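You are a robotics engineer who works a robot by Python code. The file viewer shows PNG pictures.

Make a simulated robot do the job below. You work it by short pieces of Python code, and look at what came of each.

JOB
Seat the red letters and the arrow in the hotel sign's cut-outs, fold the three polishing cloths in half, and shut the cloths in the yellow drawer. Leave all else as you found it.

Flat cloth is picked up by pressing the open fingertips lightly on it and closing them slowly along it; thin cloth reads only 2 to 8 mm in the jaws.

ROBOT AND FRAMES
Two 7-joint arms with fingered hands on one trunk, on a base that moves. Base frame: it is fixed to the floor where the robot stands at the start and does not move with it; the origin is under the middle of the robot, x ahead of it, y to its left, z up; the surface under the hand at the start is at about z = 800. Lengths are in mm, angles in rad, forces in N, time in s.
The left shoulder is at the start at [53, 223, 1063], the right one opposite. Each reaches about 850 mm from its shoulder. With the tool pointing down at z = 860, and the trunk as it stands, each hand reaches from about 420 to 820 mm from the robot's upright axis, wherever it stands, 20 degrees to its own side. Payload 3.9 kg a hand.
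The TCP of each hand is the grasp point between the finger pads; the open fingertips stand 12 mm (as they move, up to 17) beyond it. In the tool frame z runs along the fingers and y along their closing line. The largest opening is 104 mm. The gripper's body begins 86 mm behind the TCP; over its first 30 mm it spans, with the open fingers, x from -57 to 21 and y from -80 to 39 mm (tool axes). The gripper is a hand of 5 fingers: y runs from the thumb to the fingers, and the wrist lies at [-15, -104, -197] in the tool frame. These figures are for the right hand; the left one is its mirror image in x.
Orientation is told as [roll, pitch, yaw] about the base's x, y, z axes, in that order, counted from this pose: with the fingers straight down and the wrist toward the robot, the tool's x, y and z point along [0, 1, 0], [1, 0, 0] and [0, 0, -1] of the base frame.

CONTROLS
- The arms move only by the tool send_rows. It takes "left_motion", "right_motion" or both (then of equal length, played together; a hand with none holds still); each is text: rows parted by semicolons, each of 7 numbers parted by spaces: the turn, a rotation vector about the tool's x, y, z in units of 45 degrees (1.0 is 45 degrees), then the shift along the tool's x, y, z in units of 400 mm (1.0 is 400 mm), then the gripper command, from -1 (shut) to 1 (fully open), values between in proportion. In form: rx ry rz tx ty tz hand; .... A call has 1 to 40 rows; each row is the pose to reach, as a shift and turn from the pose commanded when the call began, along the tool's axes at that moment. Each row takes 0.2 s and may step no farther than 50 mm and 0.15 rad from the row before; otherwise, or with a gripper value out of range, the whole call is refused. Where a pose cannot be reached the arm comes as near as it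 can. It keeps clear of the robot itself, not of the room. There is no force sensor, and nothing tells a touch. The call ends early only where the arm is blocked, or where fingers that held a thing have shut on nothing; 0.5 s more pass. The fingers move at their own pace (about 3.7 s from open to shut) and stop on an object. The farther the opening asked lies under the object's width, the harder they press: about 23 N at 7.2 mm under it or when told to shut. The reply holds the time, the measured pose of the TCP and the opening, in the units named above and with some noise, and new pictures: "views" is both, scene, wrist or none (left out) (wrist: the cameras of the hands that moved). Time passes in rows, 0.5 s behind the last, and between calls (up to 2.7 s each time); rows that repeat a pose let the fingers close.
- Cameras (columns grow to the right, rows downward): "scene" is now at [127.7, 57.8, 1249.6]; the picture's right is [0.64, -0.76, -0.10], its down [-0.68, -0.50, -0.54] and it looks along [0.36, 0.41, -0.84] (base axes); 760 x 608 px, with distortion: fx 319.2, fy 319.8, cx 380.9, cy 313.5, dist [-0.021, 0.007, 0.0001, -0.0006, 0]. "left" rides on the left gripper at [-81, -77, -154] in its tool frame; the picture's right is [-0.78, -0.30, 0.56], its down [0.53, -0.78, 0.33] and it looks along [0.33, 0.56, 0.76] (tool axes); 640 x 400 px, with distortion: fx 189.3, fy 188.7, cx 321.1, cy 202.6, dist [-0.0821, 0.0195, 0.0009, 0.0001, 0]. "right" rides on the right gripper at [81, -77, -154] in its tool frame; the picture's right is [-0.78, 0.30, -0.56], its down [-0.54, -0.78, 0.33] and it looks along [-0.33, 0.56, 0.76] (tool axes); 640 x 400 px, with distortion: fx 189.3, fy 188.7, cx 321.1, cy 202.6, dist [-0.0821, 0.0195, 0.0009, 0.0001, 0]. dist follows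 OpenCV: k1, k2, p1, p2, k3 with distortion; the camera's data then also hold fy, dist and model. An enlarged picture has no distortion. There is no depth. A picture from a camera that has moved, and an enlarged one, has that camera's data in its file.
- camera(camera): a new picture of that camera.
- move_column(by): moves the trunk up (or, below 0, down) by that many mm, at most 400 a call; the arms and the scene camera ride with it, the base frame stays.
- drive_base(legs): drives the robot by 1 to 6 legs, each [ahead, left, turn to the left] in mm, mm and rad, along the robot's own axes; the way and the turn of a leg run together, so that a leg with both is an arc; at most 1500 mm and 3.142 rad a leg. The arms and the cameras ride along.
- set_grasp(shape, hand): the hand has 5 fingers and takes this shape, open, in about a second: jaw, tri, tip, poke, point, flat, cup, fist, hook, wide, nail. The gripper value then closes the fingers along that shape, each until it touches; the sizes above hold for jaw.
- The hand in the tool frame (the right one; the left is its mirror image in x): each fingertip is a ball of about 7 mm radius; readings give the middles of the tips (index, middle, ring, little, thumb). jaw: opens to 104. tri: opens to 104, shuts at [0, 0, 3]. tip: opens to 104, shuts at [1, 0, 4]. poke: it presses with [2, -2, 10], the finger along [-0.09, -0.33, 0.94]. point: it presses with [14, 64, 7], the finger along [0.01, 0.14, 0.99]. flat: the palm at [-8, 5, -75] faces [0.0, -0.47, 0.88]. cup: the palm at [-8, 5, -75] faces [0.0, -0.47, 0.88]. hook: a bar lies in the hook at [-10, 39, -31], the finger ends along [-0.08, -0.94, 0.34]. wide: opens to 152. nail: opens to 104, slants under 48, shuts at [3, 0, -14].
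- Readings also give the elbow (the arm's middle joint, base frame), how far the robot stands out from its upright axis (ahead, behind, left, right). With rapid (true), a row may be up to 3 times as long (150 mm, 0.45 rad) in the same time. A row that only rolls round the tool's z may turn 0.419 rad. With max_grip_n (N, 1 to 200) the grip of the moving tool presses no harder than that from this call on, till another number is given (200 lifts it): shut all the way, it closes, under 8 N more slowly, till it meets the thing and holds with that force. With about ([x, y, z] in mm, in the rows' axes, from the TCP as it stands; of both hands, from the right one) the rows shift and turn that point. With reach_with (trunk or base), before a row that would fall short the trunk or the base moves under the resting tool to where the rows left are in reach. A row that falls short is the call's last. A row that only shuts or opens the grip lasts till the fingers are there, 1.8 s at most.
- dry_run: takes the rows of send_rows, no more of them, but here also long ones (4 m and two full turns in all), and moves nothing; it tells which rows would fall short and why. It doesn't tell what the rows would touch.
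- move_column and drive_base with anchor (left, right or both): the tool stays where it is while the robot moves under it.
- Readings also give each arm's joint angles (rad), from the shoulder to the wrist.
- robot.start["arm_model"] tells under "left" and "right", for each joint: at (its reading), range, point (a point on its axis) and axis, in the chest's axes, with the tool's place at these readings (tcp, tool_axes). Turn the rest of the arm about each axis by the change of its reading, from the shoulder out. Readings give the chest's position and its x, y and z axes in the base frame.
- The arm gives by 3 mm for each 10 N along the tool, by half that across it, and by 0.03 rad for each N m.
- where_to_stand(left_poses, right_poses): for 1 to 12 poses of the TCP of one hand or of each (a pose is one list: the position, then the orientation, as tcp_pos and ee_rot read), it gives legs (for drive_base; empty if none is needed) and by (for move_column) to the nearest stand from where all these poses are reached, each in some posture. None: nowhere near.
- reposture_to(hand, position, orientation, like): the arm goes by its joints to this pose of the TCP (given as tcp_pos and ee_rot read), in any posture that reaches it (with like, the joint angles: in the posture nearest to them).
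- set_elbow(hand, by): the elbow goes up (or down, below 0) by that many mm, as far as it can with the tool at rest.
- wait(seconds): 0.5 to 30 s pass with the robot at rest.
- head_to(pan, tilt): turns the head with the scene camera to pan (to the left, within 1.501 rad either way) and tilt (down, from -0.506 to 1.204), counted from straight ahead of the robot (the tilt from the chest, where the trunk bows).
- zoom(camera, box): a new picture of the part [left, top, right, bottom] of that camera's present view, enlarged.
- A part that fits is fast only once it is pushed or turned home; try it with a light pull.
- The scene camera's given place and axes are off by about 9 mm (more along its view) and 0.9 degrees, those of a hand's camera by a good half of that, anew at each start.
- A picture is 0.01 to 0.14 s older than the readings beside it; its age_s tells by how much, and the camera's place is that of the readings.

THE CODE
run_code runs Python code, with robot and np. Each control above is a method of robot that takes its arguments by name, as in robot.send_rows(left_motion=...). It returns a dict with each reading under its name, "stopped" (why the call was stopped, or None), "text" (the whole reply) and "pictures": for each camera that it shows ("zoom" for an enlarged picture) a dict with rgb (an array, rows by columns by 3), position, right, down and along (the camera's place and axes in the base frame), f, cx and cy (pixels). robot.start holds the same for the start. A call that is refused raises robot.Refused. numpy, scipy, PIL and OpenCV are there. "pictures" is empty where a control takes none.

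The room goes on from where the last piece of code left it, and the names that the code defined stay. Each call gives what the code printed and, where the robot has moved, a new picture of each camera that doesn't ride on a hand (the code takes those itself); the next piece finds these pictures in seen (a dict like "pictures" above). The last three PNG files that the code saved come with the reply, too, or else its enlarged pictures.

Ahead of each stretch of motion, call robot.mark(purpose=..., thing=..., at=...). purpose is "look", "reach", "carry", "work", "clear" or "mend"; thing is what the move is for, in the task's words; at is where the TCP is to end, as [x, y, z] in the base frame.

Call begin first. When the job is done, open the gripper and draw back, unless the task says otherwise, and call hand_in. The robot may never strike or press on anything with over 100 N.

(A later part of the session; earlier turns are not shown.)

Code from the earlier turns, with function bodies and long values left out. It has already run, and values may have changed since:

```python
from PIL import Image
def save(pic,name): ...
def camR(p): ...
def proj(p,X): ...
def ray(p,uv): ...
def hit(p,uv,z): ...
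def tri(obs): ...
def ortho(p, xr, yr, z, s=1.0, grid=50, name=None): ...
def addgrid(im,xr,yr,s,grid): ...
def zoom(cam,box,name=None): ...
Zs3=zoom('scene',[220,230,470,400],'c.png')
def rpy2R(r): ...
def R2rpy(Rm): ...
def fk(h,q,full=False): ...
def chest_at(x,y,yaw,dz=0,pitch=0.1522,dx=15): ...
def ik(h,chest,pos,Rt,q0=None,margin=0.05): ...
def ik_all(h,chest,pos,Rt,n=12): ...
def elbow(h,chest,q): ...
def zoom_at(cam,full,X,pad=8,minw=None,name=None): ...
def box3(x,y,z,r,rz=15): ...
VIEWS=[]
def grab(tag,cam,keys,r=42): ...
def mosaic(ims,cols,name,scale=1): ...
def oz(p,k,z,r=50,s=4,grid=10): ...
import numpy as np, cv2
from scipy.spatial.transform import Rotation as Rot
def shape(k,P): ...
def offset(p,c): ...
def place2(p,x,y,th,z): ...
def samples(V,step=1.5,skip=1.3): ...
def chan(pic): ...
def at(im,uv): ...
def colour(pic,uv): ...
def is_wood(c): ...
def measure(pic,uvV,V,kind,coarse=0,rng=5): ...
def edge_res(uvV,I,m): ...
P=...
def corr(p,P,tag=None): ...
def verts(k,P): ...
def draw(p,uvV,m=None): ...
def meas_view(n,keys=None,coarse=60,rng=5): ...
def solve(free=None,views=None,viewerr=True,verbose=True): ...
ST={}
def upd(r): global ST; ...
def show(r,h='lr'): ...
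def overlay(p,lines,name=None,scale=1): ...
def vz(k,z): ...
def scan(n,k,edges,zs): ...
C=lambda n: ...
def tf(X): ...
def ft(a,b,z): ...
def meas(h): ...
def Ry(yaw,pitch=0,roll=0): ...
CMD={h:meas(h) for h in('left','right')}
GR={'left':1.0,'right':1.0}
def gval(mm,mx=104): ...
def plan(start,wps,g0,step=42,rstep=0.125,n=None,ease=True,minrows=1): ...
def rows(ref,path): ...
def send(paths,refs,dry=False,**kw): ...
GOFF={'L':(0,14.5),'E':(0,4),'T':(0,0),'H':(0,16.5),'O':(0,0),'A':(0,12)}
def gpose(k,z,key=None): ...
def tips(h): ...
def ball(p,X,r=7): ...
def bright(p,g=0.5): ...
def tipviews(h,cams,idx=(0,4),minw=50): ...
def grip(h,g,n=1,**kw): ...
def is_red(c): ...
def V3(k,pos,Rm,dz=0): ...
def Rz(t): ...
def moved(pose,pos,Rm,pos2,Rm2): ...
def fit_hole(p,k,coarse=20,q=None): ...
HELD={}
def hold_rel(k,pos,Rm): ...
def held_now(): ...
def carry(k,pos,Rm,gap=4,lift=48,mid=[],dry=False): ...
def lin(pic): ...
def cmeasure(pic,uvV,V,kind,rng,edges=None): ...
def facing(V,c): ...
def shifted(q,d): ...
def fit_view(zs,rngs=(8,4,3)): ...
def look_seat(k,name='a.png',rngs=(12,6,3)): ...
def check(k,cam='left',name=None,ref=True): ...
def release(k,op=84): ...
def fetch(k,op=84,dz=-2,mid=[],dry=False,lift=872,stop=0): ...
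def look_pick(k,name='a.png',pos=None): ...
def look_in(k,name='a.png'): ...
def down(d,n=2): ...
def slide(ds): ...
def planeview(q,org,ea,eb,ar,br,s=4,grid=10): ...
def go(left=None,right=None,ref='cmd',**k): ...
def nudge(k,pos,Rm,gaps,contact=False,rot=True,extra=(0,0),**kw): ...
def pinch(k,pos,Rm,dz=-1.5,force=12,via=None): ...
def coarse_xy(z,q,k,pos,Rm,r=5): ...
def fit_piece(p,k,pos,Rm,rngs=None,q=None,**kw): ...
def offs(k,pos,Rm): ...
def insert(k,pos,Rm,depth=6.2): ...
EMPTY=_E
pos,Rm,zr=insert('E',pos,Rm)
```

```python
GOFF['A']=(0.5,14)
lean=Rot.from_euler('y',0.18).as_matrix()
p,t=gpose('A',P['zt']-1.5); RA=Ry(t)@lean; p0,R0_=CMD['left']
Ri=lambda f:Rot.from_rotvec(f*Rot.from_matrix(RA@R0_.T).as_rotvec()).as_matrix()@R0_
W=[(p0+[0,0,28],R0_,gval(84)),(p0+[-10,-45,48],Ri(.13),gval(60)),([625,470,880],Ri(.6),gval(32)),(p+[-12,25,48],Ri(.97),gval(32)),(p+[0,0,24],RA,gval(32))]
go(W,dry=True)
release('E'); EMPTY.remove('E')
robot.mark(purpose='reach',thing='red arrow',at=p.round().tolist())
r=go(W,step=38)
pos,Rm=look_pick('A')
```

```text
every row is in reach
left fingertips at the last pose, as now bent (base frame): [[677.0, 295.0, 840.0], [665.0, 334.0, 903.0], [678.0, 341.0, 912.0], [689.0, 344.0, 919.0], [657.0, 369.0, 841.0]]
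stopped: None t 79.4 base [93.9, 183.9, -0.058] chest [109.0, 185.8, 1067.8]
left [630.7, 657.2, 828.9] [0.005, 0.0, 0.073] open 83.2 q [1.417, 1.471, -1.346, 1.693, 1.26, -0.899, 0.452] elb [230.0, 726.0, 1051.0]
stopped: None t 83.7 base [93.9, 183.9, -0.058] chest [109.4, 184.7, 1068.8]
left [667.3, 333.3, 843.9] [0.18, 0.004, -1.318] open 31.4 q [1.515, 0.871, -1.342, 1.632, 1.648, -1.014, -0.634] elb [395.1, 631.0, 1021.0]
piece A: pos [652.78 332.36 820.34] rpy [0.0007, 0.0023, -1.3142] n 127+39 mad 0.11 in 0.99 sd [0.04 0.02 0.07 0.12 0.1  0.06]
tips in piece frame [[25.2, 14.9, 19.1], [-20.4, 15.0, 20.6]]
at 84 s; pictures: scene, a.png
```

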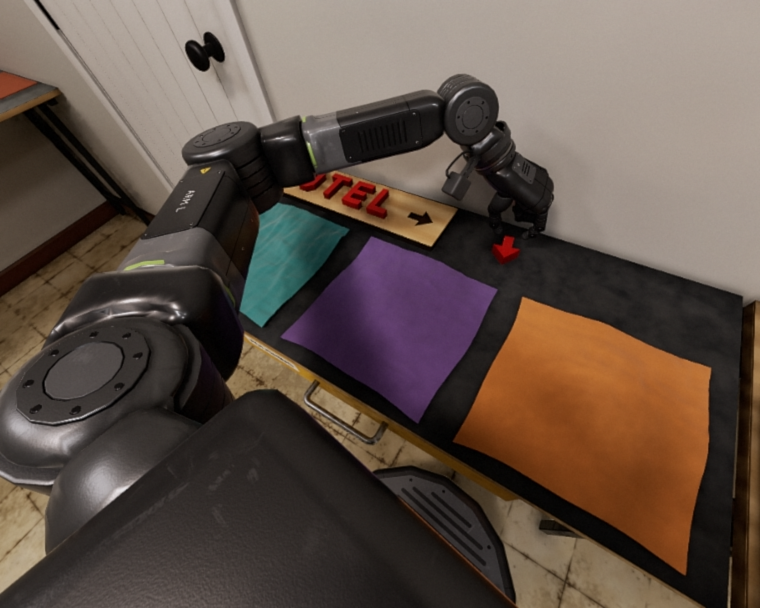

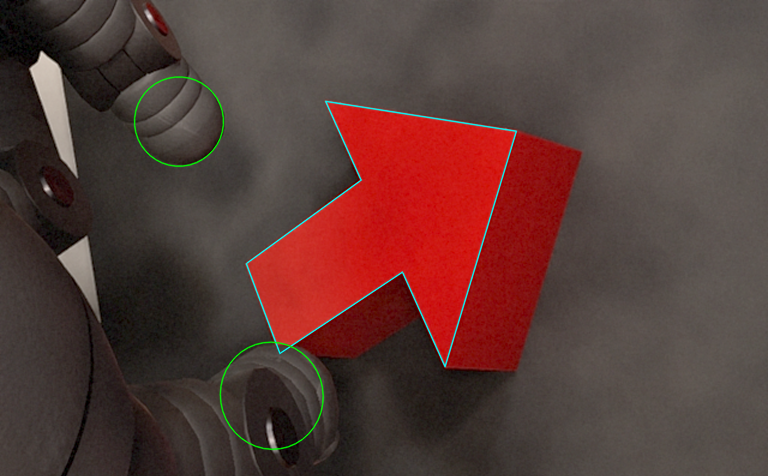

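```python
v=grab('hoverA','left',['A']); n=len(VIEWS)-1; v['sig']=(0.6,1.5)
meas_view(n,coarse=30); solve(verbose=False); meas_view(n,coarse=0,rng=4); solve()
pos,Rm=look_pick('A')
GOFF['A']=(0,14.5)
r=pinch('A',pos,Rm,via=[15,6])
pos,Rm=look_pick('A')
```

```text
rms 0L:0.11 0A:0.16 0E:0.12 0sA:0.10 0sL:0.08 0sE:0.07 0sT:0.06 0sO:0.05 0sH:0.06 1L:0.07 1A:0.08 1E:0.04 1T:0.07 1sA:0.05 2L:0.12 2A:0.10 2E:0.07 2T:0.11 2H:0.09 2O:0.10 3L:0.21 3A:0.17 3T:0.16 3H:0.12 3O:0.10 3sA:0.25 3sL:0.09 3sE:0.08 4L:0.06 4A:0.10 4E:0.07 4sA:0.09 4sL:0.08 5L:0.07 5A:0.06 5E:0.06 5sA:0.13 5sL:0.14 6L:0.10 6A:0.09 6E:0.07 7A:0.14 7E:0.09 7T:0.08 7H:0.09 7O:0.08 7sA:0.09 8A:0.06 8E:0.08 9A:0.11
h=68.02 s=12.96 wL=41.99 wE=42.00 mE=37.00 tE=11.99 wT=48.00 tT=13.98 wH=46.00 tH=11.99 wO=47.99 cO=13.00 dO=13.00 lA=52.00 tA=15.99 wA=46.00 mA=0.01 c=0.70
zt=820.6±2.4 zs=815.6±2.4 scene0=-8.3±0.9 scene1=3.5±1.3 scene2=0.6±2.1 scene3=-1.5±0.7 scene4=7.9±0.8 scene5=-1.4±1.1 left0=-3.5±1.5 left1=1.1±0.7 left2=9.8±2.0 left3=-11.0±1.0 left4=-0.5±0.8 left5=5.3±1.0 right0=2.1±1.2 right1=-4.0±0.9 right2=1.5±2.1 right3=1.3±1.1 right4=3.6±0.9 right5=-2.7±1.1
A 654.5 331.6 -1.3145 | E 638.1 251.1 0.2888 | H 642.9 87.5 0.0326 | L 638.9 400.2 0.2913 | O 702.4 17.2 -0.0254 | T 661.6 156.6 0.1878 | sA 643.7 505.2 0.0758 | sE 632.5 652.9 0.0763 | sH 617.6 852.5 0.0748 | sL 637.3 591.1 0.0757 | sO 622.8 783.7 0.0759 | sT 627.9 716.9 0.0751 | 
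piece A: pos [654.39 331.84 820.14] rpy [0.0017, 0.0025, -1.3138] n 127+39 mad 0.10 in 0.98 sd [0.04 0.02 0.07 0.11 0.1  0.06]
tips in piece frame [[24.3, 13.5, 19.3], [-21.3, 13.6, 20.7]]
fix [  1.1   2.2 -25.2]
stopped: None t 86.4 base [93.9, 183.9, -0.058] chest [109.7, 184.7, 1068.0]
left [668.5, 335.1, 818.8] [0.18, 0.004, -1.318] open 13.2 q [1.489, 0.873, -1.379, 1.62, 1.642, -0.958, -0.66] elb [394.0, 631.0, 1014.0]
piece A: pos [654.34 330.66 820.73] rpy [0.0209, 0.0272, -1.3494] n 117+27 mad 0.09 in 0.98 sd [0.04 0.02 0.05 0.13 0.09 0.07]
tips in piece frame [[13.4, 14.7, -6.1], [-13.0, 14.9, -6.2]]
at 86 s; pictures: scene, a.png
```

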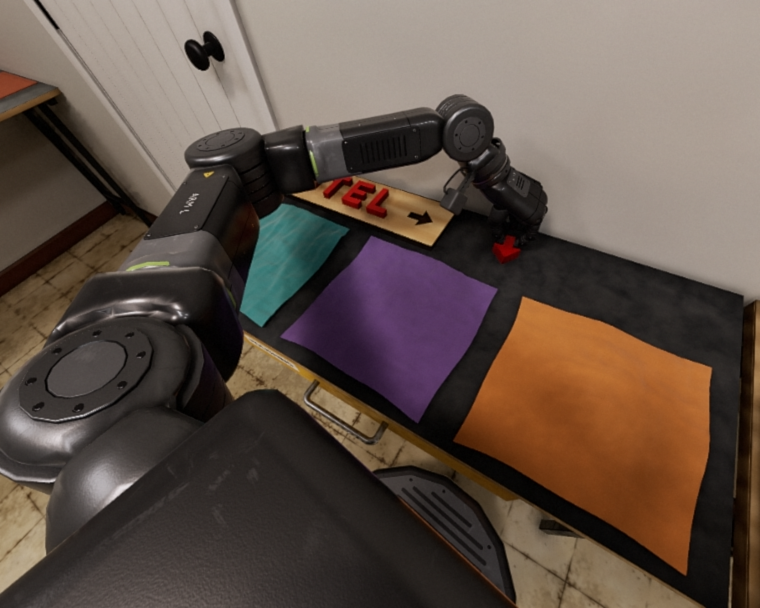

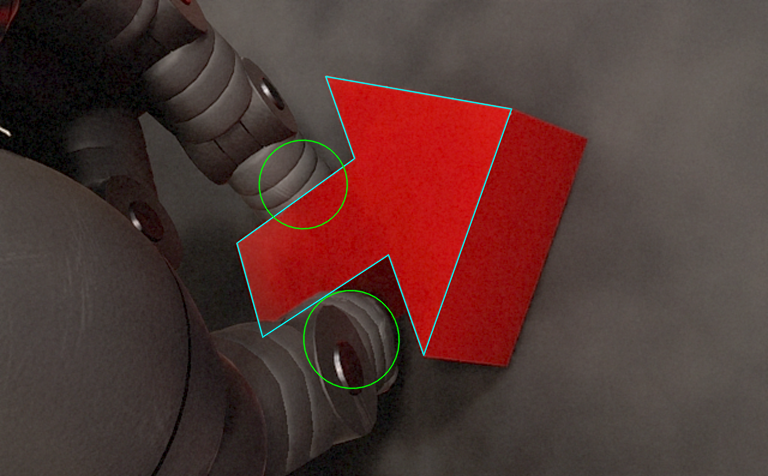

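```python
k='A'; tp=np.array([P['sA_x'],P['sA_y'],P['zs']+20+5]); T=moved(meas('left'),pos,Rm,tp,Rz(P['sA_t'])); p0,R0_=CMD['left']
Ri=lambda f:Rot.from_rotvec(f*Rot.from_matrix(T[1]@R0_.T).as_rotvec()).as_matrix()@R0_
W=[(p0+[0,0,20],R0_,-1),(p0+[-14,30,42],Ri(.15),-1),([636,435,868],Ri(.55),-1),(T[0]+[0,-12,18],Ri(.96),-1),(T[0],T[1],-1)]
robot.mark(purpose='carry',thing='red arrow',at=(T[0]-[0,0,11]).round().tolist())
r=go(W,step=36); print(r['left_fingertips'][0],r['left_fingertips'][4])
pos,Rm=look_seat('A')
```

```text
stopped: None t 90.5 base [93.9, 183.9, -0.058] chest [109.5, 185.1, 1067.6]
left [641.3, 518.4, 838.8] [0.159, -0.023, 0.112] open 13.4 q [1.497, 1.201, -1.389, 1.963, 0.85, -1.297, 0.962] elb [312.0, 696.0, 1035.0]
[-0.6, 13.4, 4.5] [-1.6, -11.9, 3.5]
hole A: 37/37; view err [ 0.42  0.39 -0.6  -0.   -0.29  0.09]
piece A: pos [644.89 503.42 840.66] rpy [0.0135, -0.0034, 0.0731] n 116+30 mad 0.17 in 0.94 sd [0.03 0.03 0.06 0.11 0.12 0.08]
bottom minus pocket: mean [ 1.2  -1.56  5.14] max xy 1.62 z range 4.74 5.47
at 91 s; pictures: scene, a.png
```

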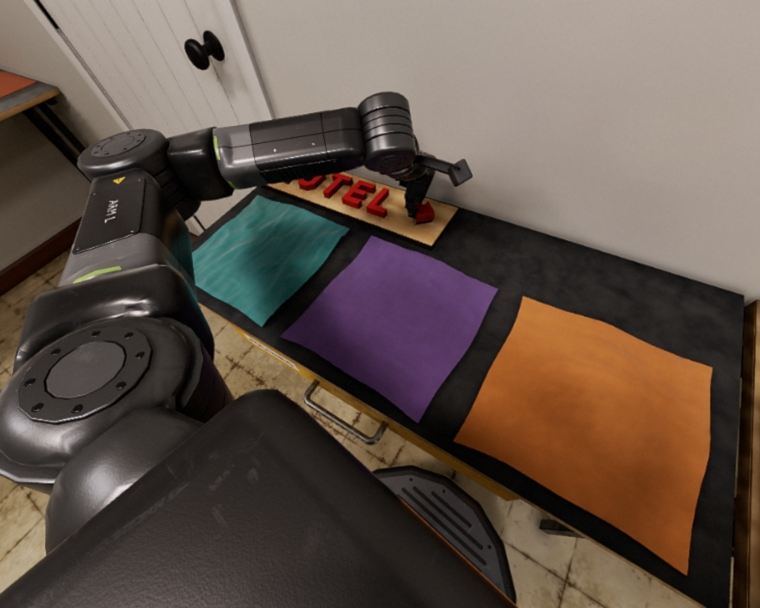

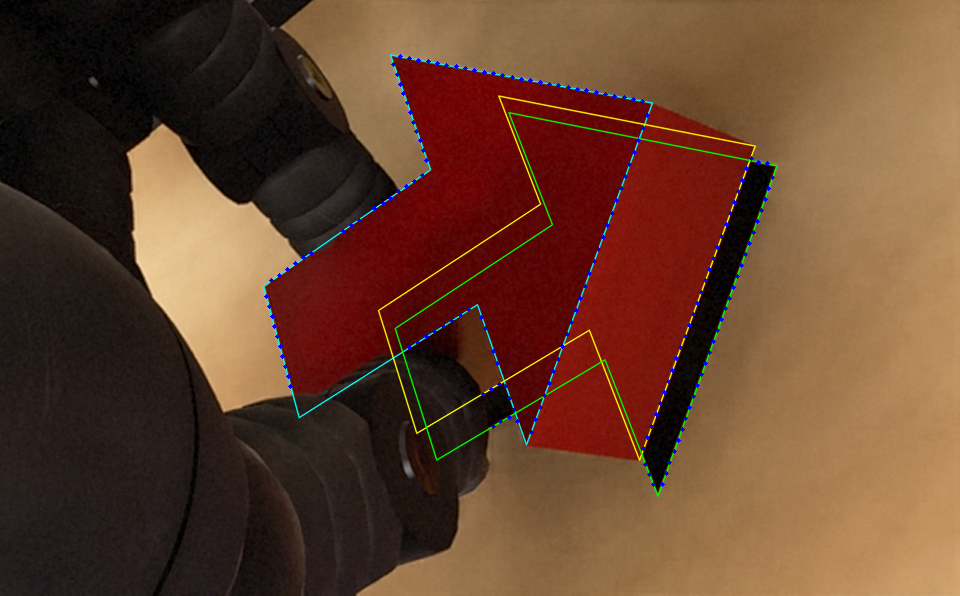

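```python
HELD['d']=np.array([0.42,0.39,-0.5,0,-0.29,0.09])
pos=pos+np.array([-0.05,-0.08,0.15])
pos,Rm,zr=insert('A',pos,Rm)
```

```text
stopped: None t 91.6 base [93.9, 183.9, -0.058] chest [109.1, 185.3, 1068.3]
left [640.2, 520.9, 830.9] [0.159, -0.021, 0.112] open 13.4 q [1.504, 1.208, -1.428, 1.96, 0.84, -1.269, 0.974] elb [310.0, 697.0, 1037.0]
tips [-0.6, 13.4, 4.5] [-1.6, -11.9, 3.5]
piece A: pos [643.7  505.75 833.03] rpy [0.0113, -0.0012, 0.0734] n 116+0 mad 0.21 in 0.90 sd [0.07 0.07 0.11 0.16 0.15 0.08]
bottom minus pocket: mean [-0.03  0.73 -2.5 ] z range -2.84 -2.24
stopped: None t 92.2 base [93.9, 183.9, -0.058] chest [109.0, 185.2, 1068.4]
left [640.3, 520.3, 827.7] [0.159, -0.023, 0.112] open 13.4 q [1.497, 1.204, -1.431, 1.96, 0.831, -1.264, 0.981] elb [310.0, 697.0, 1036.0]
piece A: pos [643.64 505.   829.98] rpy [0.0103, -0.0009, 0.073] n 117+0 mad 0.22 in 0.96 sd [0.06 0.06 0.1  0.15 0.16 0.07]
bottom minus pocket: mean [-0.09 -0.04 -5.55] z range -5.86 -5.32
at 92 s; pictures: scene, a.png
```

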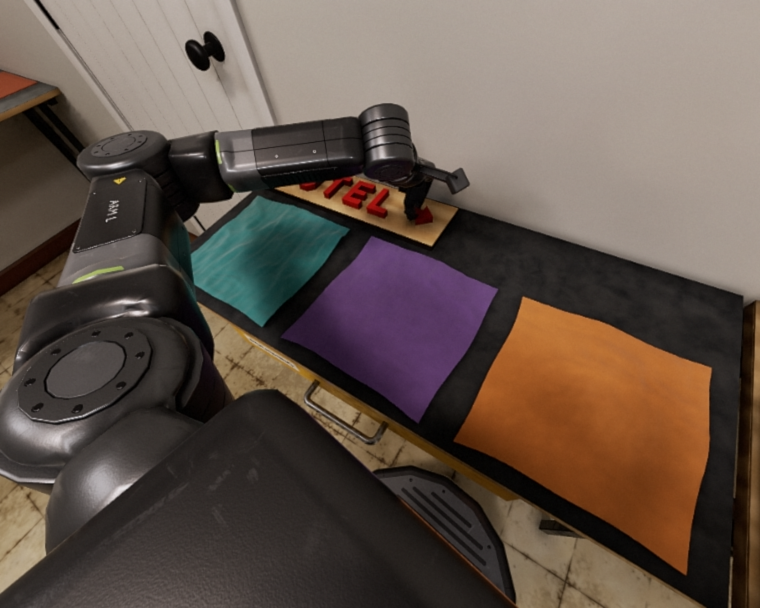

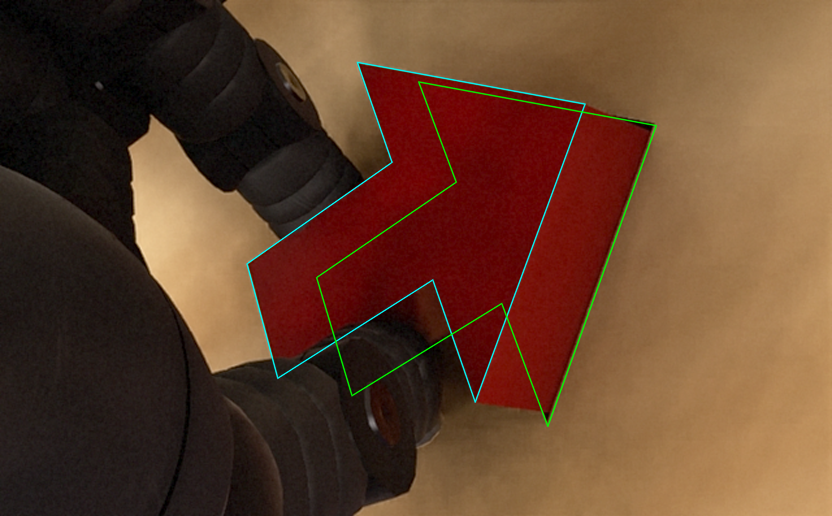

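```python
TH=0.076; ux=np.array([np.cos(TH),np.sin(TH),0]); uy=np.array([-np.sin(TH),np.cos(TH),0]); ZT=P['zt']-20; print('table z',ZT)
def tview(p,ar,br,z,s=1.2,grid=50,name=None):
    # top view in table axes: up = a (depth), left = b
    A=np.arange(ar[1],ar[0],-1/s); B=np.arange(br[1],br[0],-1/s); AA,BB=np.meshgrid(A,B,indexing='ij')
    X=AA[...,None]*ux+BB[...,None]*uy+np.array([0,0,z]); uv=np.nan_to_num(proj(p,X),nan=-10).astype(np.float32)
    im=cv2.remap(p['rgb'],uv[...,0],uv[...,1],cv2.INTER_CUBIC)
    if grid: im=addgrid(im,ar,br,s,grid)
    if name: Image.fromarray(im).save(name)
    return im
def cam(c):
    p=robot.camera(camera=c)['pictures'][c]; p['cam']=c; return p
tview(C(3),(250,780),(-100,900),ZT+2,name='a.png')
Zs3['cam']='scene'; Zd0=corr(Zs3,P,0)
full=cam('scene'); zd=zoom_at('scene',full,[ft(a,b,z) for a in(250,330) for b in(130,680) for z in(700,800)],pad=4,name='b.png'); Zd1=corr(zd,P)
# drawer front seen in the plane a=322
Image.fromarray(planeview(Zd0,ft(322,0,0),-uy,np.array([0,0,-1.]),(-700,-100),(-820,-660),s=2,grid=20)).save('c.png')
```

```text
table z 800.5774680622967
at 92 s; pictures: a.png, b.png, c.png
```

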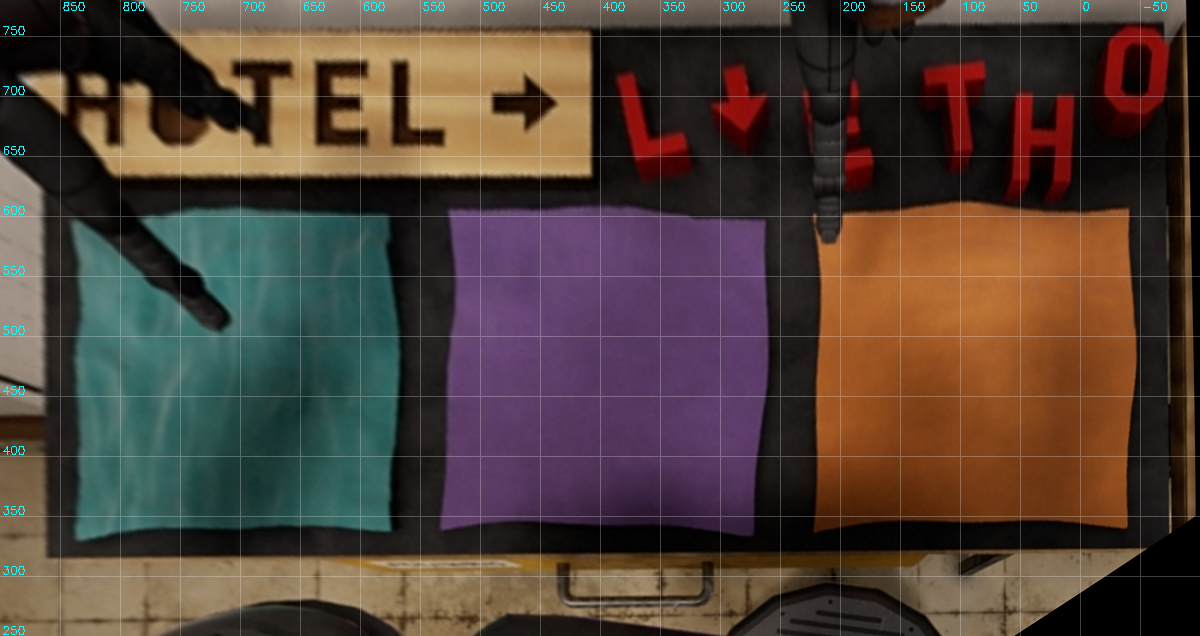

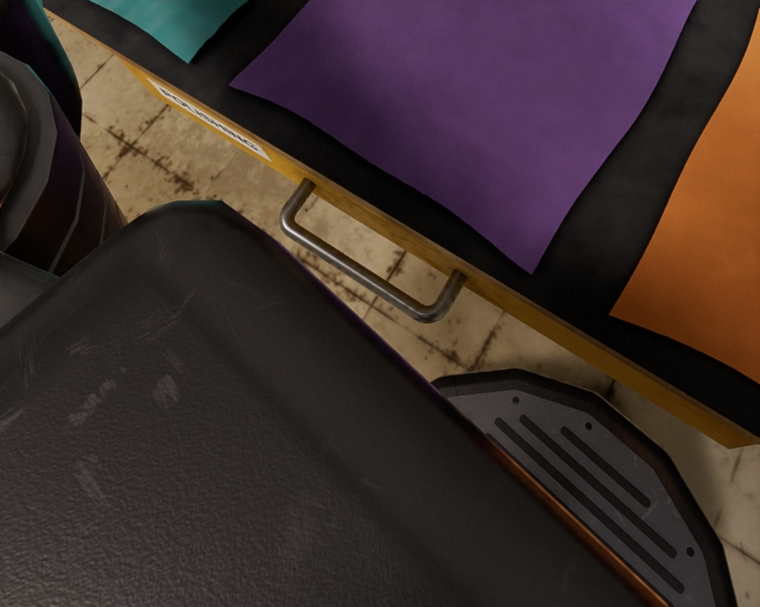

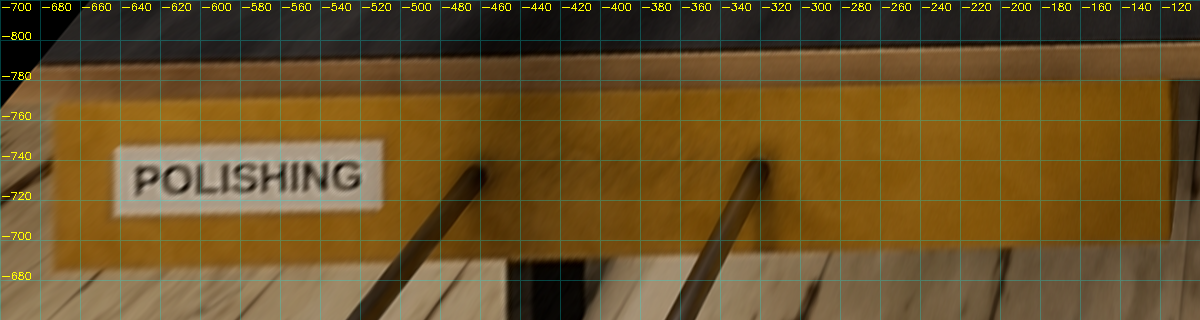

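```python
TH=0.0845; ux=np.array([np.cos(TH),np.sin(TH),0]); uy=np.array([-np.sin(TH),np.cos(TH),0])
qR=np.array([1.6,0.3,-1.5,1.3,-2.0,1.4,-1.6]); qL=np.array([1.5,0.8,-1.4,1.6,1.0,-1.3,1.0])
def reach(a0,b0,poses,dz=0):
    p=ft(a0,b0,0); ch=chest_at(p[0],p[1],TH,dz); out=[]
    for h,a,b,z,pit in poses:
        q,e=ik(h,ch,ft(a,b,z),Rz(TH)@Ry(0,pit),qL if h=='left' else qR); q,e=ik(h,ch,ft(a,b,z),Rz(TH)@Ry(0,pit),q)
        out.append(f"{h[0]}({a},{b},{z}):e{e:.0f} q2 {q[1]:.2f} q4 {q[3]:.2f} q6 {q[5]:.2f}")
    return out
for a0 in(-60,-100,-140):
    print(a0)
    for bc in(85,392,703):
        print('  ',*reach(a0,394,[('left',472,bc+112,812,0),('right',472,bc-112,812,0),('left',350,bc+112,815,-0.4),('right',350,bc-112,815,-0.4)]),sep=' | ')
for a0 in(-200,-260):
    print(a0,*reach(a0,394,[('left',350,197,812,0),('left',300,504,850,0),('left',160,504,720,0),('left',160,504,720,-0.3),('right',160,280,720,-0.3)]),sep='\n   ')
lp=[list(ft(a,b+112,z))+[0,0,TH] for b in(85,392,703) for a,z in((472,812),(350,815))]
rp=[list(ft(a,b-112,z))+[0,0,TH] for b in(85,392,703) for a,z in((472,812),(350,815))]
print(robot.where_to_stand(left_poses=lp,right_poses=rp)['text'])
```

```text
-60
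   | l(472,197,812):e0 q2 -0.27 q4 1.15 q6 -1.48 | r(472,-27,812):e0 q2 1.34 q4 1.77 q6 0.88 | l(350,197,815):e0 q2 -0.31 q4 1.67 q6 -1.93 | r(350,-27,815):e0 q2 1.90 q4 2.29 q6 0.48
   | l(472,504,812):e0 q2 0.67 q4 1.94 q6 -1.42 | r(472,280,812):e0 q2 0.66 q4 1.94 q6 1.34 | l(350,504,815):e16 q2 0.63 q4 2.46 q6 -1.73 | r(350,280,815):e15 q2 0.21 q4 2.46 q6 1.55
   | l(472,815,812):e0 q2 1.35 q4 1.75 q6 -0.89 | r(472,591,812):e0 q2 -0.30 q4 1.11 q6 1.39 | l(350,815,815):e0 q2 1.88 q4 2.27 q6 -0.43 | r(350,591,815):e0 q2 -0.35 q4 1.63 q6 1.88
-100
   | l(472,197,812):e0 q2 -0.31 q4 0.95 q6 -1.38 | r(472,-27,812):e0 q2 1.23 q4 1.61 q6 0.88 | l(350,197,815):e0 q2 -0.27 q4 1.59 q6 -1.82 | r(350,-27,815):e0 q2 1.76 q4 2.20 q6 0.50
   | l(472,504,812):e0 q2 0.62 q4 1.78 q6 -1.35 | r(472,280,812):e0 q2 0.61 q4 1.78 q6 1.27 | l(350,504,815):e0 q2 0.75 q4 2.41 q6 -1.66 | r(350,280,815):e0 q2 0.42 q4 2.40 q6 1.50
   | l(472,815,812):e0 q2 1.23 q4 1.59 q6 -0.91 | r(472,591,812):e0 q2 -0.35 q4 0.90 q6 1.30 | l(350,815,815):e0 q2 1.74 q4 2.17 q6 -0.45 | r(350,591,815):e0 q2 -0.34 q4 1.55 q6 1.72
-140
   | l(472,197,812):e7 q2 -0.35 q4 0.76 q6 -1.24 | r(472,-27,812):e0 q2 1.11 q4 1.43 q6 0.89 | l(350,197,815):e0 q2 -0.25 q4 1.49 q6 -1.71 | r(350,-27,815):e0 q2 1.62 q4 2.09 q6 0.50
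   | l(472,504,812):e0 q2 0.56 q4 1.61 q6 -1.28 | r(472,280,812):e0 q2 0.55 q4 1.60 q6 1.20 | l(350,504,815):e0 q2 0.74 q4 2.29 q6 -1.55 | r(350,280,815):e0 q2 0.49 q4 2.28 q6 1.39
   | l(472,815,812):e0 q2 1.11 q4 1.41 q6 -0.92 | r(472,591,812):e13 q2 -0.35 q4 0.77 q6 1.24 | l(350,815,815):e0 q2 1.63 q4 2.07 q6 -0.46 | r(350,591,815):e0 q2 -0.31 q4 1.45 q6 1.62
-200
   l(350,197,812):e0 q2 -0.28 q4 1.07 q6 -1.44
   l(300,504,850):e0 q2 0.70 q4 2.08 q6 -1.53
   l(160,504,720):e0 q2 0.75 q4 2.40 q6 -1.64
   l(160,504,720):e0 q2 0.74 q4 2.44 q6 -1.71
   r(160,280,720):e16 q2 0.17 q4 2.43 q6 1.74
-260
   l(350,197,812):e6 q2 -0.35 q4 0.76 q6 -1.25
   l(300,504,850):e0 q2 0.64 q4 1.85 q6 -1.43
   l(160,504,720):e0 q2 0.74 q4 2.23 q6 -1.51
   l(160,504,720):e0 q2 0.75 q4 2.30 q6 -1.56
   r(160,280,720):e15 q2 0.25 q4 2.29 q6 1.50
legs: [[-225.0, 225.0, 0.0]]
by: -100.0
at 92 s; pictures: scene
```

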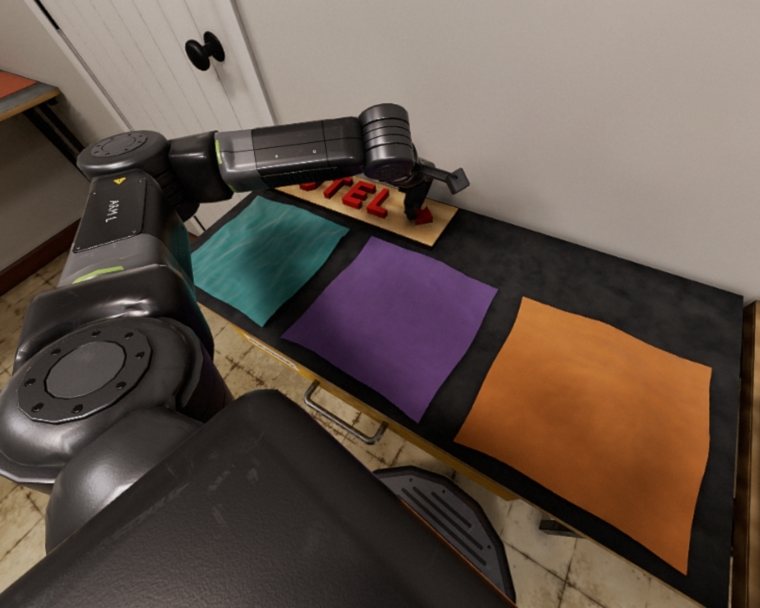

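```python
release('A',op=36); EMPTY=[]
p0,R0_=CMD['left']
r=go([(p0+[0,0,30],R0_,gval(36)),(p0+[-45,-40,85],Ry(0.0),gval(60))],step=36)
r=upd(robot.set_grasp(shape='jaw',hand='left')); GR['left']=1.0
def drive_to(a,b,th=None,**kw):
    th=TH if th is None else th
    x,y,h=ST['robot x, y, heading']; t=ft(a,b,0); d=t[:2]-[x,y]; dth=th-h
    # leg runs along the robot's own axes while it turns: undo the arc
    if abs(dth)>1e-4: A=np.array([[np.sin(dth),np.cos(dth)-1],[1-np.cos(dth),np.sin(dth)]])/dth
    else: A=np.eye(2)
    leg=np.linalg.solve(A,Rz(-h)[:2,:2]@d); old={k:meas(k) for k in CMD}
    r=upd(robot.drive_base(legs=[[float(leg[0]),float(leg[1]),float(dth)]],**kw)); x2,y2,h2=r['robot x, y, heading']
    D=Rz(h2-h)
    for k in CMD:
        if kw.get('anchor') in (k,'both'): continue
        CMD[k]=(meas(k)[0]+D@(CMD[k][0]-old[k][0]),D@CMD[k][1])
    show(r); print('stand',tf([x2,y2,0])); return r
robot.mark(purpose='reach',thing='orange polishing cloth',at=ft(472,197,812).round().tolist())
r=drive_to(-100,238)
r=upd(robot.head_to(pan=0.0,tilt=0.72)); print(r['head pan, tilt'])
```

```text
stopped: None t 94.0 base [93.9, 183.9, -0.058] chest [108.8, 185.1, 1068.4]
left [640.0, 520.8, 827.5] [0.159, -0.021, 0.112] open 40.3 q [1.497, 1.206, -1.431, 1.958, 0.834, -1.262, 0.977] elb [310.0, 697.0, 1036.0]
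stopped: None t 95.6 base [93.9, 183.9, -0.058] chest [109.0, 185.3, 1068.3]
left [594.9, 480.7, 912.2] [-0.002, 0.002, 0.004] open 58.2 q [1.606, 1.304, -1.274, 2.115, 1.147, -1.325, 0.892] elb [283.0, 710.0, 1057.0]
stopped: None t 98.7 base [-123.2, 231.0, 0.088] chest [-106.6, 232.1, 1068.4]
left [331.8, 594.7, 912.5] [-0.002, 0.0, 0.148] open 98.0 q [1.606, 1.304, -1.274, 2.114, 1.147, -1.325, 0.892] elb [-10.0, 777.0, 1057.0]
right [304.7, -87.6, 966.5] [0.002, -0.004, 0.0] open 103.6 q [1.885, 1.569, -1.328, 2.313, -1.775, 1.429, -2.306] elb [1.0, -311.0, 1071.0]
stand [-103.26  240.57    0.  ]
[-0.002, 0.721]
at 100 s; pictures: scene
```

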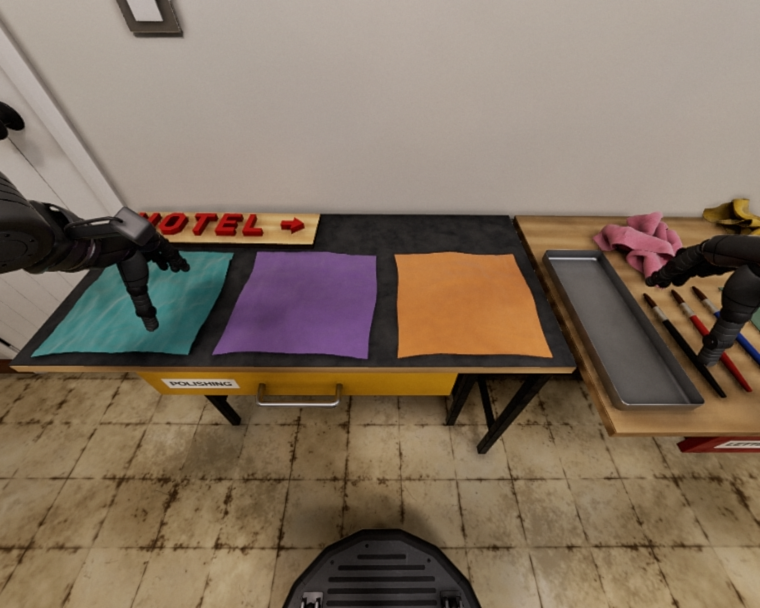

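```python
full=cam('scene')
z=zoom_at('scene',full,[ft(a,b,820) for a in(620,740) for b in(410,830)],pad=4); q=corr(z,P); L_=[]
for k in 'OTELA':
    pos=np.array([P['s'+k+'_x'],P['s'+k+'_y'],P['zs']+14]); Rm=Rz(P['s'+k+'_t'])
    zz=zoom_at('scene',full,V3(k,pos,Rm),pad=8); p2,R2,m=fit_piece(zz,k,pos,Rm,bot=False,zsig=0.05); print('   d',(p2-pos).round(1))
    L_.append((V3(k,pos,Rm),(0,255,255)))
overlay(q,L_,'a.png',1.5)
def cmask(rgb,c):
    hsv=cv2.cvtColor(rgb,cv2.COLOR_RGB2HSV).astype(int); h,s,v=hsv[...,0],hsv[...,1],hsv[...,2]
    return {'orange':(h>=6)&(h<=15)&(s>130)&(v>70),'purple':(h>125)&(h<160)&(s>60)&(v>35),'teal':(h>70)&(h<100)&(s>60)&(v>35)}[c]
def cloth(c,ar,br,z=None,name=None,camn='scene',s=2.5):
    z=ZT+3 if z is None else z; full=cam(camn)
    zz=zoom_at(camn,full,[ft(a,b,z) for a in ar for b in br],pad=2); q=corr(zz,P)
    im=tview(q,ar,br,z,s,0); m=cv2.morphologyEx(cmask(im,c).astype(np.uint8),cv2.MORPH_OPEN,np.ones((3,3)))
    n,lab,st,_=cv2.connectedComponentsWithStats(m); m=lab==1+st[1:,4].argmax()
    ii,jj=np.nonzero(m); A=ar[1]-ii/s; B=br[1]-jj/s
    cs={nm:(round(A[k],0),round(B[k],0)) for nm,k in(('FL',(A+B).argmax()),('FR',(A-B).argmax()),('NR',(A+B).argmin()),('NL',(A-B).argmin()))}
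    print(c,{k:(float(v[0]),float(v[1])) for k,v in cs.items()},'area',round(m.sum()/s/s))
    if name: Image.fromarray(addgrid(im,ar,br,s,20)).save(name)
    return A,B
def midline(A,B,b,w=12): s=np.abs(B-b)<w; bs=np.unique(B[s]); lo=np.median([A[B==x].min() for x in bs]); hi=np.median([A[B==x].max() for x in bs]); return lo,hi,(lo+hi)/2
def across(A,B,a,w=12): s=np.abs(A-a)<w; xs=np.unique(A[s]); return np.median([B[A==x].min() for x in xs]),np.median([B[A==x].max() for x in xs])
for c,br,nm in(('orange',(-75,240),'b.png'),('purple',(230,560),'c.png')):
    A,B=cloth(c,(320,630),br,name=nm); lo,hi=across(A,B,470); print('  b range',lo,hi,'\n  ',midline(A,B,hi-20),midline(A,B,(lo+hi)/2),midline(A,B,lo+20))
```

```text
piece O: pos [624.24 782.23 829.58] rpy [-0.0011, -0.0024, 0.0613] n 156+0 mad 0.09 in 0.96 sd [0.08 0.07 0.05 0.06 0.06 0.15]
   d [ 1.5 -1.5  0. ]
piece T: pos [628.32 715.33 829.57] rpy [-0.0014, -0.0004, 0.063] n 179+0 mad 0.10 in 0.99 sd [0.08 0.06 0.05 0.1  0.08 0.1 ]
   d [ 0.4 -1.6 -0. ]
piece E: pos [632.84 651.38 829.57] rpy [0.0001, -0.0021, 0.0617] n 251+0 mad 0.12 in 1.00 sd [0.07 0.05 0.05 0.08 0.05 0.08]
   d [ 0.3 -1.5  0. ]
piece L: pos [636.18 589.36 829.58] rpy [-0.0001, -0.0018, 0.0626] n 171+0 mad 0.13 in 1.00 sd [0.08 0.05 0.05 0.13 0.09 0.08]
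   d [-1.1 -1.7  0. ]
piece A: pos [642.6  504.35 829.57] rpy [0.0016, 0.0001, 0.0645] n 126+0 mad 0.06 in 1.00 sd [0.08 0.04 0.05 0.13 0.16 0.17]
   d [-1.2 -0.9  0. ]
orange {'FL': (604.0, 214.0), 'FR': (607.0, -45.0), 'NR': (341.0, -43.0), 'NL': (339.0, 218.0)} area 68199
  b range -50.80000000000001 214.4 
   (np.float64(343.2), np.float64(604.4), np.float64(473.79999999999995)) (np.float64(346.0), np.float64(611.6), np.float64(478.8)) (np.float64(340.8), np.float64(605.2), np.float64(473.0))
purple {'FL': (611.0, 518.0), 'FR': (599.0, 256.0), 'NR': (336.0, 268.0), 'NL': (344.0, 528.0)} area 68465
  b range 255.2 520.8 
   (np.float64(348.0), np.float64(611.2), np.float64(479.6)) (np.float64(346.8), np.float64(611.6), np.float64(479.20000000000005)) (np.float64(337.6), np.float64(600.4), np.float64(469.0))
at 105 s; pictures: a.png, b.png, c.png
```

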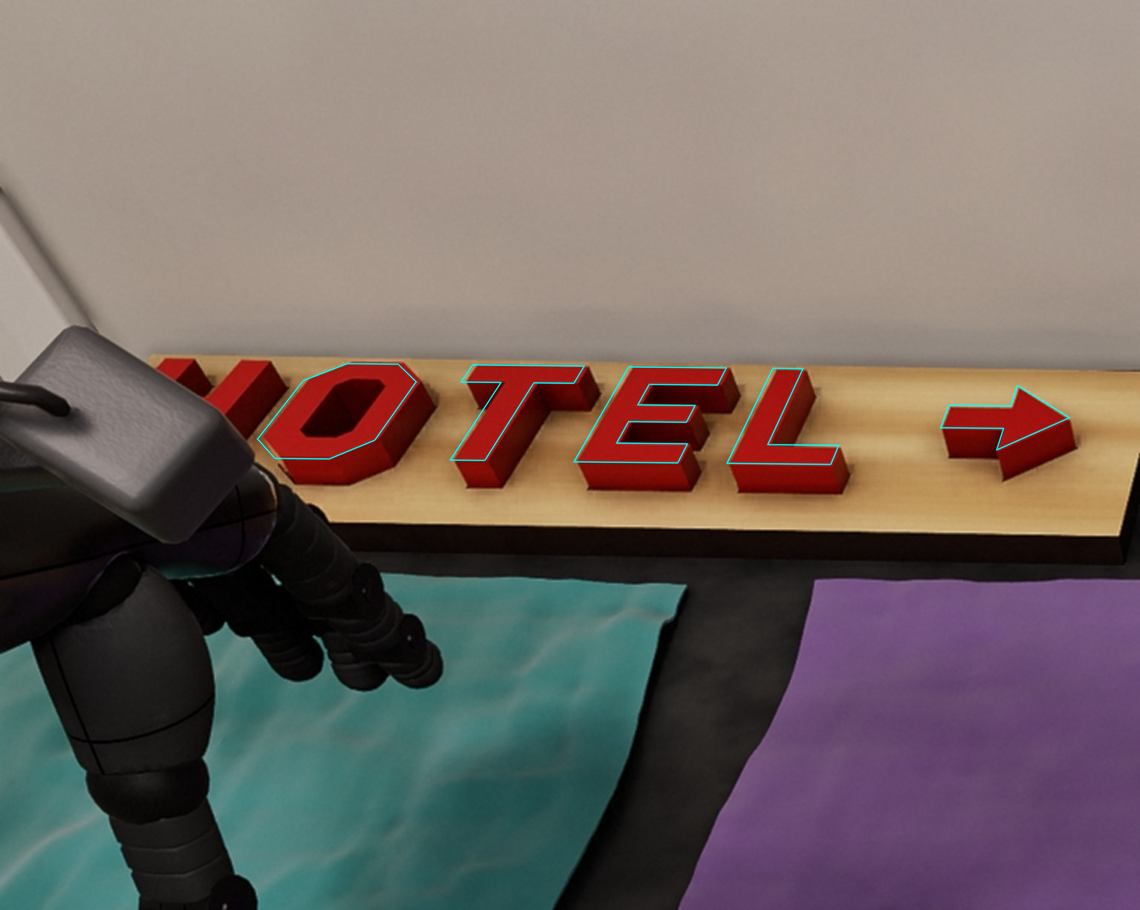

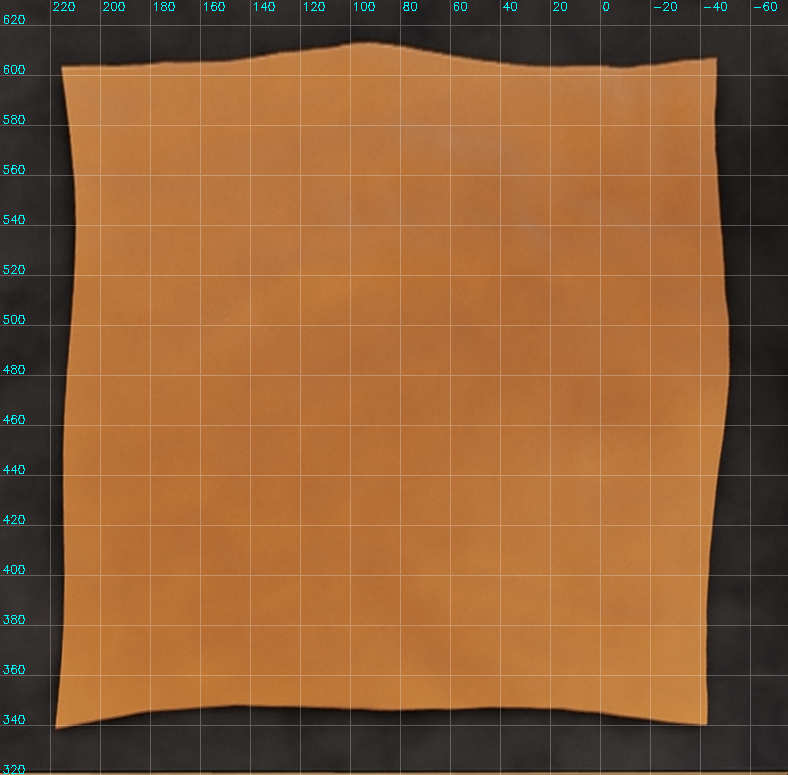

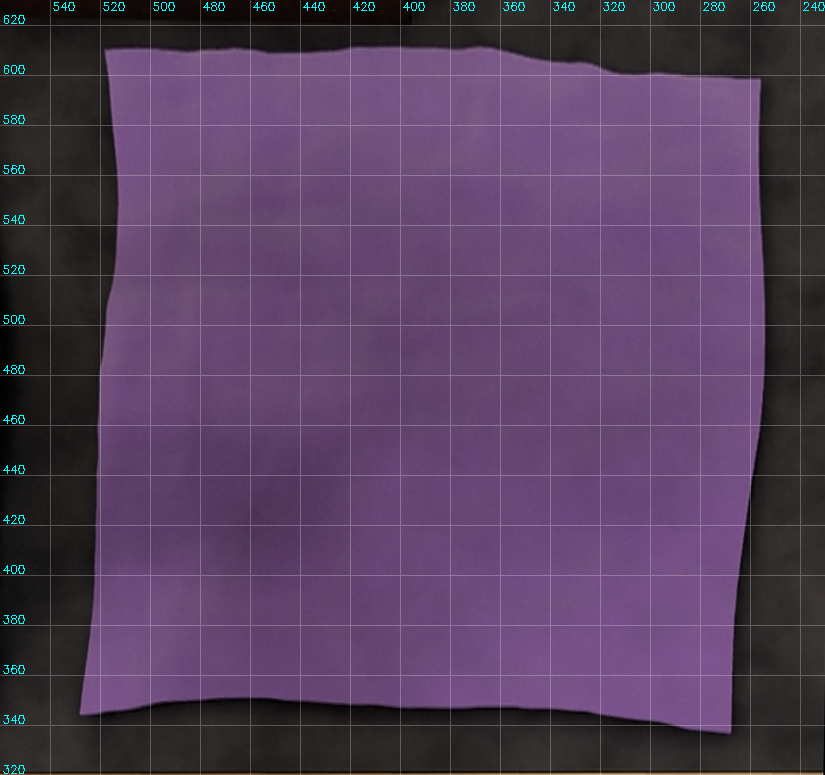

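```python
def RT(yaw=0,pitch=0,roll=0): return Rz(TH+yaw)@Ry(0,pitch,roll)
def st():
    for h in('left','right'):
        p,Rm=meas(h); T=np.array(ST[h+'_fingertips']); print(h,'ab z',tf(p).round(1),'cmd',tf(CMD[h][0]).round(1),'open',ST[h+'_opening'],'tips',T[[0,1,4]].tolist())
aL,bL,aR,bR=472.5,197,473,-29
g=gval(50)
WL=[(ft(450,380,905),RT(0.02),gval(70)),(ft(aL,bL+15,860),RT(),g),(ft(aL,bL,824),RT(),g)]
WR=[(ft(420,-70,920),RT(-0.03),gval(70)),(ft(aR,bR-6,860),RT(),g),(ft(aR,bR,824),RT(),g)]
d=go(WL,WR,dry=True)
```

```text
every row is in reach
left fingertips at the last pose, as now bent (base frame): [[514.0, 235.0, 822.0], [513.0, 252.0, 821.0], [513.0, 268.0, 825.0], [509.0, 284.0, 844.0], [397.0, 231.0, 823.0]]
right fingertips at the last pose, as now bent (base frame): [[532.0, 22.0, 822.0], [534.0, 5.0, 821.0], [536.0, -12.0, 825.0], [535.0, -27.0, 844.0], [416.0, 5.0, 823.0]]
at 107 s; pictures: scene
```

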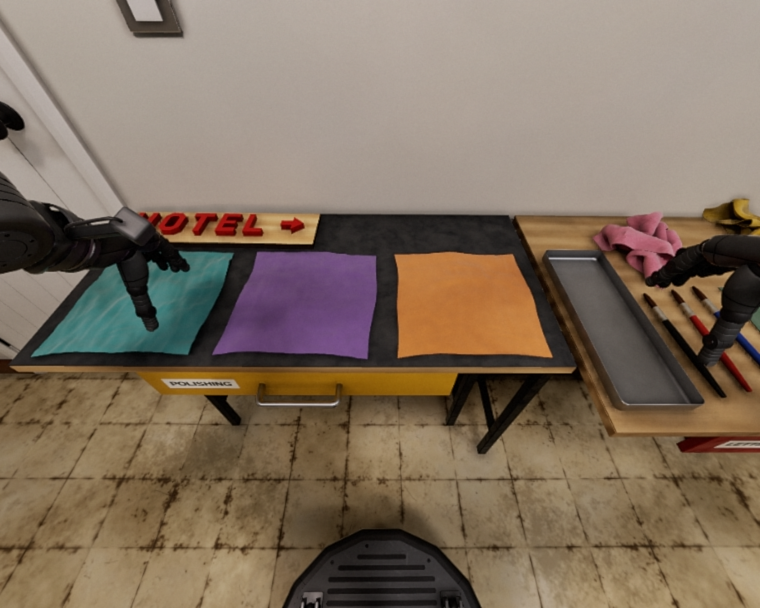

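```python
RL=lambda yaw=0,pitch=0:RT(yaw-0.05,pitch,-0.03); RR=lambda yaw=0,pitch=0:RT(yaw+0.05,pitch,0.03)
WL=[(ft(450,380,905),RL(0.04),gval(70)),(ft(aL,bL+15,860),RL(),g),(ft(aL,bL,824),RL(),g)]
WR=[(ft(420,-70,920),RR(-0.04),gval(70)),(ft(aR,bR-6,860),RR(),g),(ft(aR,bR,824),RR(),g)]
robot.mark(purpose='reach',thing='orange polishing cloth',at=ft(aL,bL,811).round().tolist())
r=go(WL,WR); st()
def hands(name='a.png',sc=1):
    mosaic([bright(cam('left'),0.8)['rgb'],bright(cam('right'),0.8)['rgb']],2,name,sc)
hands()
def sz(ar,br,zr,name='b.png',g=0.8):
    z=zoom_at('scene',cam('scene'),[ft(a,b,zz) for a in ar for b in br for zz in zr],pad=2); Image.fromarray(bright(z,g)['rgb']).save(name); return corr(z,P)
sz((330,620),(-70,240),(800,860));
```

```text
stopped: None t 110.1 base [-123.3, 231.1, 0.088] chest [-103.6, 230.7, 1068.0]
left [455.9, 235.9, 824.2] [-0.03, 0.002, 0.033] open 49.8 q [1.55, 0.202, -1.47, 1.532, 0.789, -1.41, 1.304] elb [228.0, 532.0, 1009.0]
right [474.5, 10.5, 824.5] [0.031, -0.003, 0.138] open 49.8 q [1.59, 1.033, -1.524, 1.808, -2.115, 1.038, -2.267] elb [160.0, -240.0, 1039.0]
left ab z [474.2 196.6 824.2] cmd [472.5 197.  824. ] open 49.8 tips [[-5.9, 32.4, 3.2], [11.3, 32.1, 3.8], [0.6, -33.3, 3.3]]
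right ab z [473.7 -29.6 824.5] cmd [473. -29. 824.] open 49.8 tips [[5.9, 35.6, 3.8], [-11.3, 30.7, 3.8], [-0.1, -29.3, 3.8]]
at 110 s; pictures: scene, a.png, b.png
```

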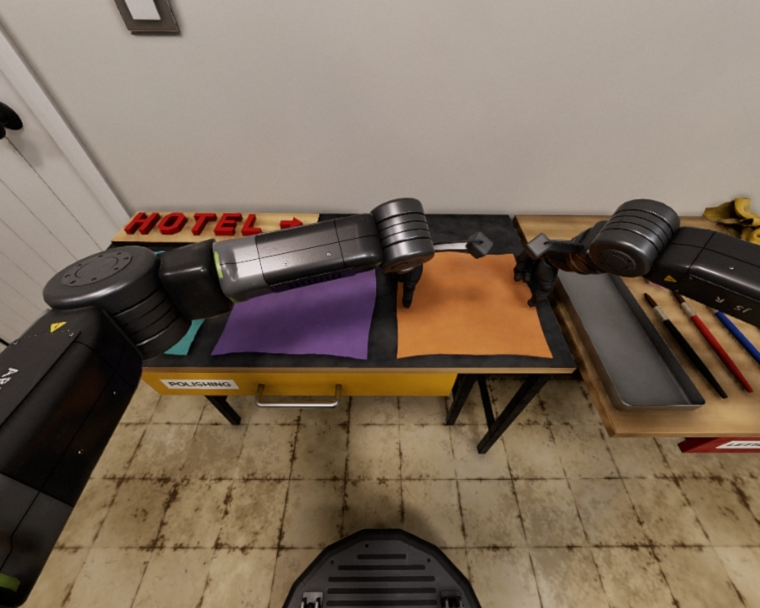

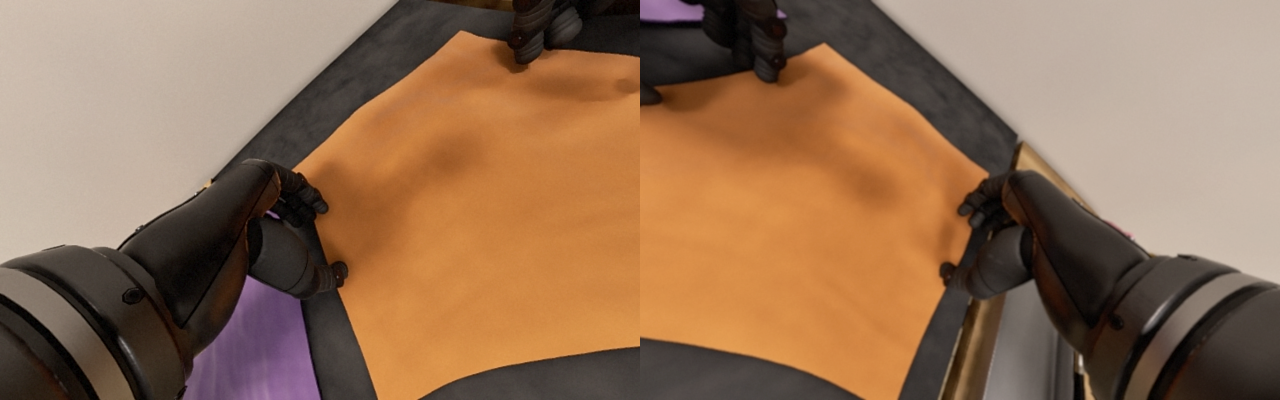

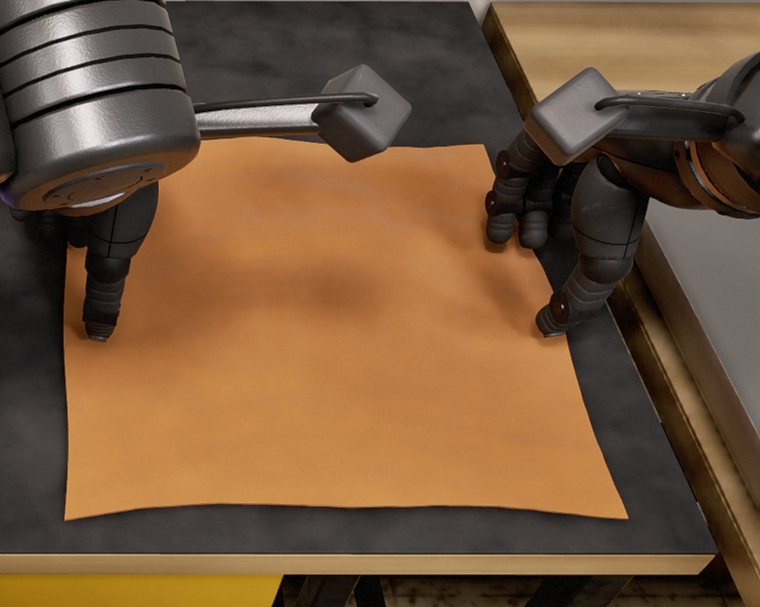

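```python
aL,bL,aR,bR=471.5,191,470.5,-23
r=go([(ft(aL,bL,816),RL(),g),(ft(aL,bL,811),RL(),g)],[(ft(aR,bR,816),RR(),g),(ft(aR,bR,811),RR(),g)],step=5); st()
def tz(name='a.png',pad=22):
    ims=[]
    for h in('left','right'):
        z=zoom_at(h,cam(h),tips(h)[[0,1,4]],pad=pad); ims.append(bright(z,0.7)['rgb'])
    mosaic(ims,2,name)
tz()
```

```text
stopped: None t 111.6 base [-123.3, 231.1, 0.088] chest [-103.9, 230.7, 1068.0]
left [455.3, 229.5, 812.8] [-0.03, 0.0, 0.033] open 49.8 q [1.529, 0.185, -1.48, 1.517, 0.763, -1.4, 1.314] elb [228.0, 526.0, 1002.0]
right [471.4, 16.2, 812.0] [0.031, -0.003, 0.14] open 50.7 q [1.566, 1.023, -1.532, 1.817, -2.15, 1.026, -2.236] elb [161.0, -239.0, 1034.0]
left ab z [473.  190.3 812.8] cmd [471.5 191.  811. ] open 49.8 tips [[-5.9, 32.4, 3.2], [11.3, 32.1, 3.8], [0.6, -33.3, 3.3]]
right ab z [471.1 -23.6 812. ] cmd [470.5 -23.  811. ] open 50.7 tips [[6.3, 31.7, 4.0], [-10.8, 33.0, 2.8], [-0.4, -32.5, 2.6]]
at 112 s; pictures: scene, a.png
```

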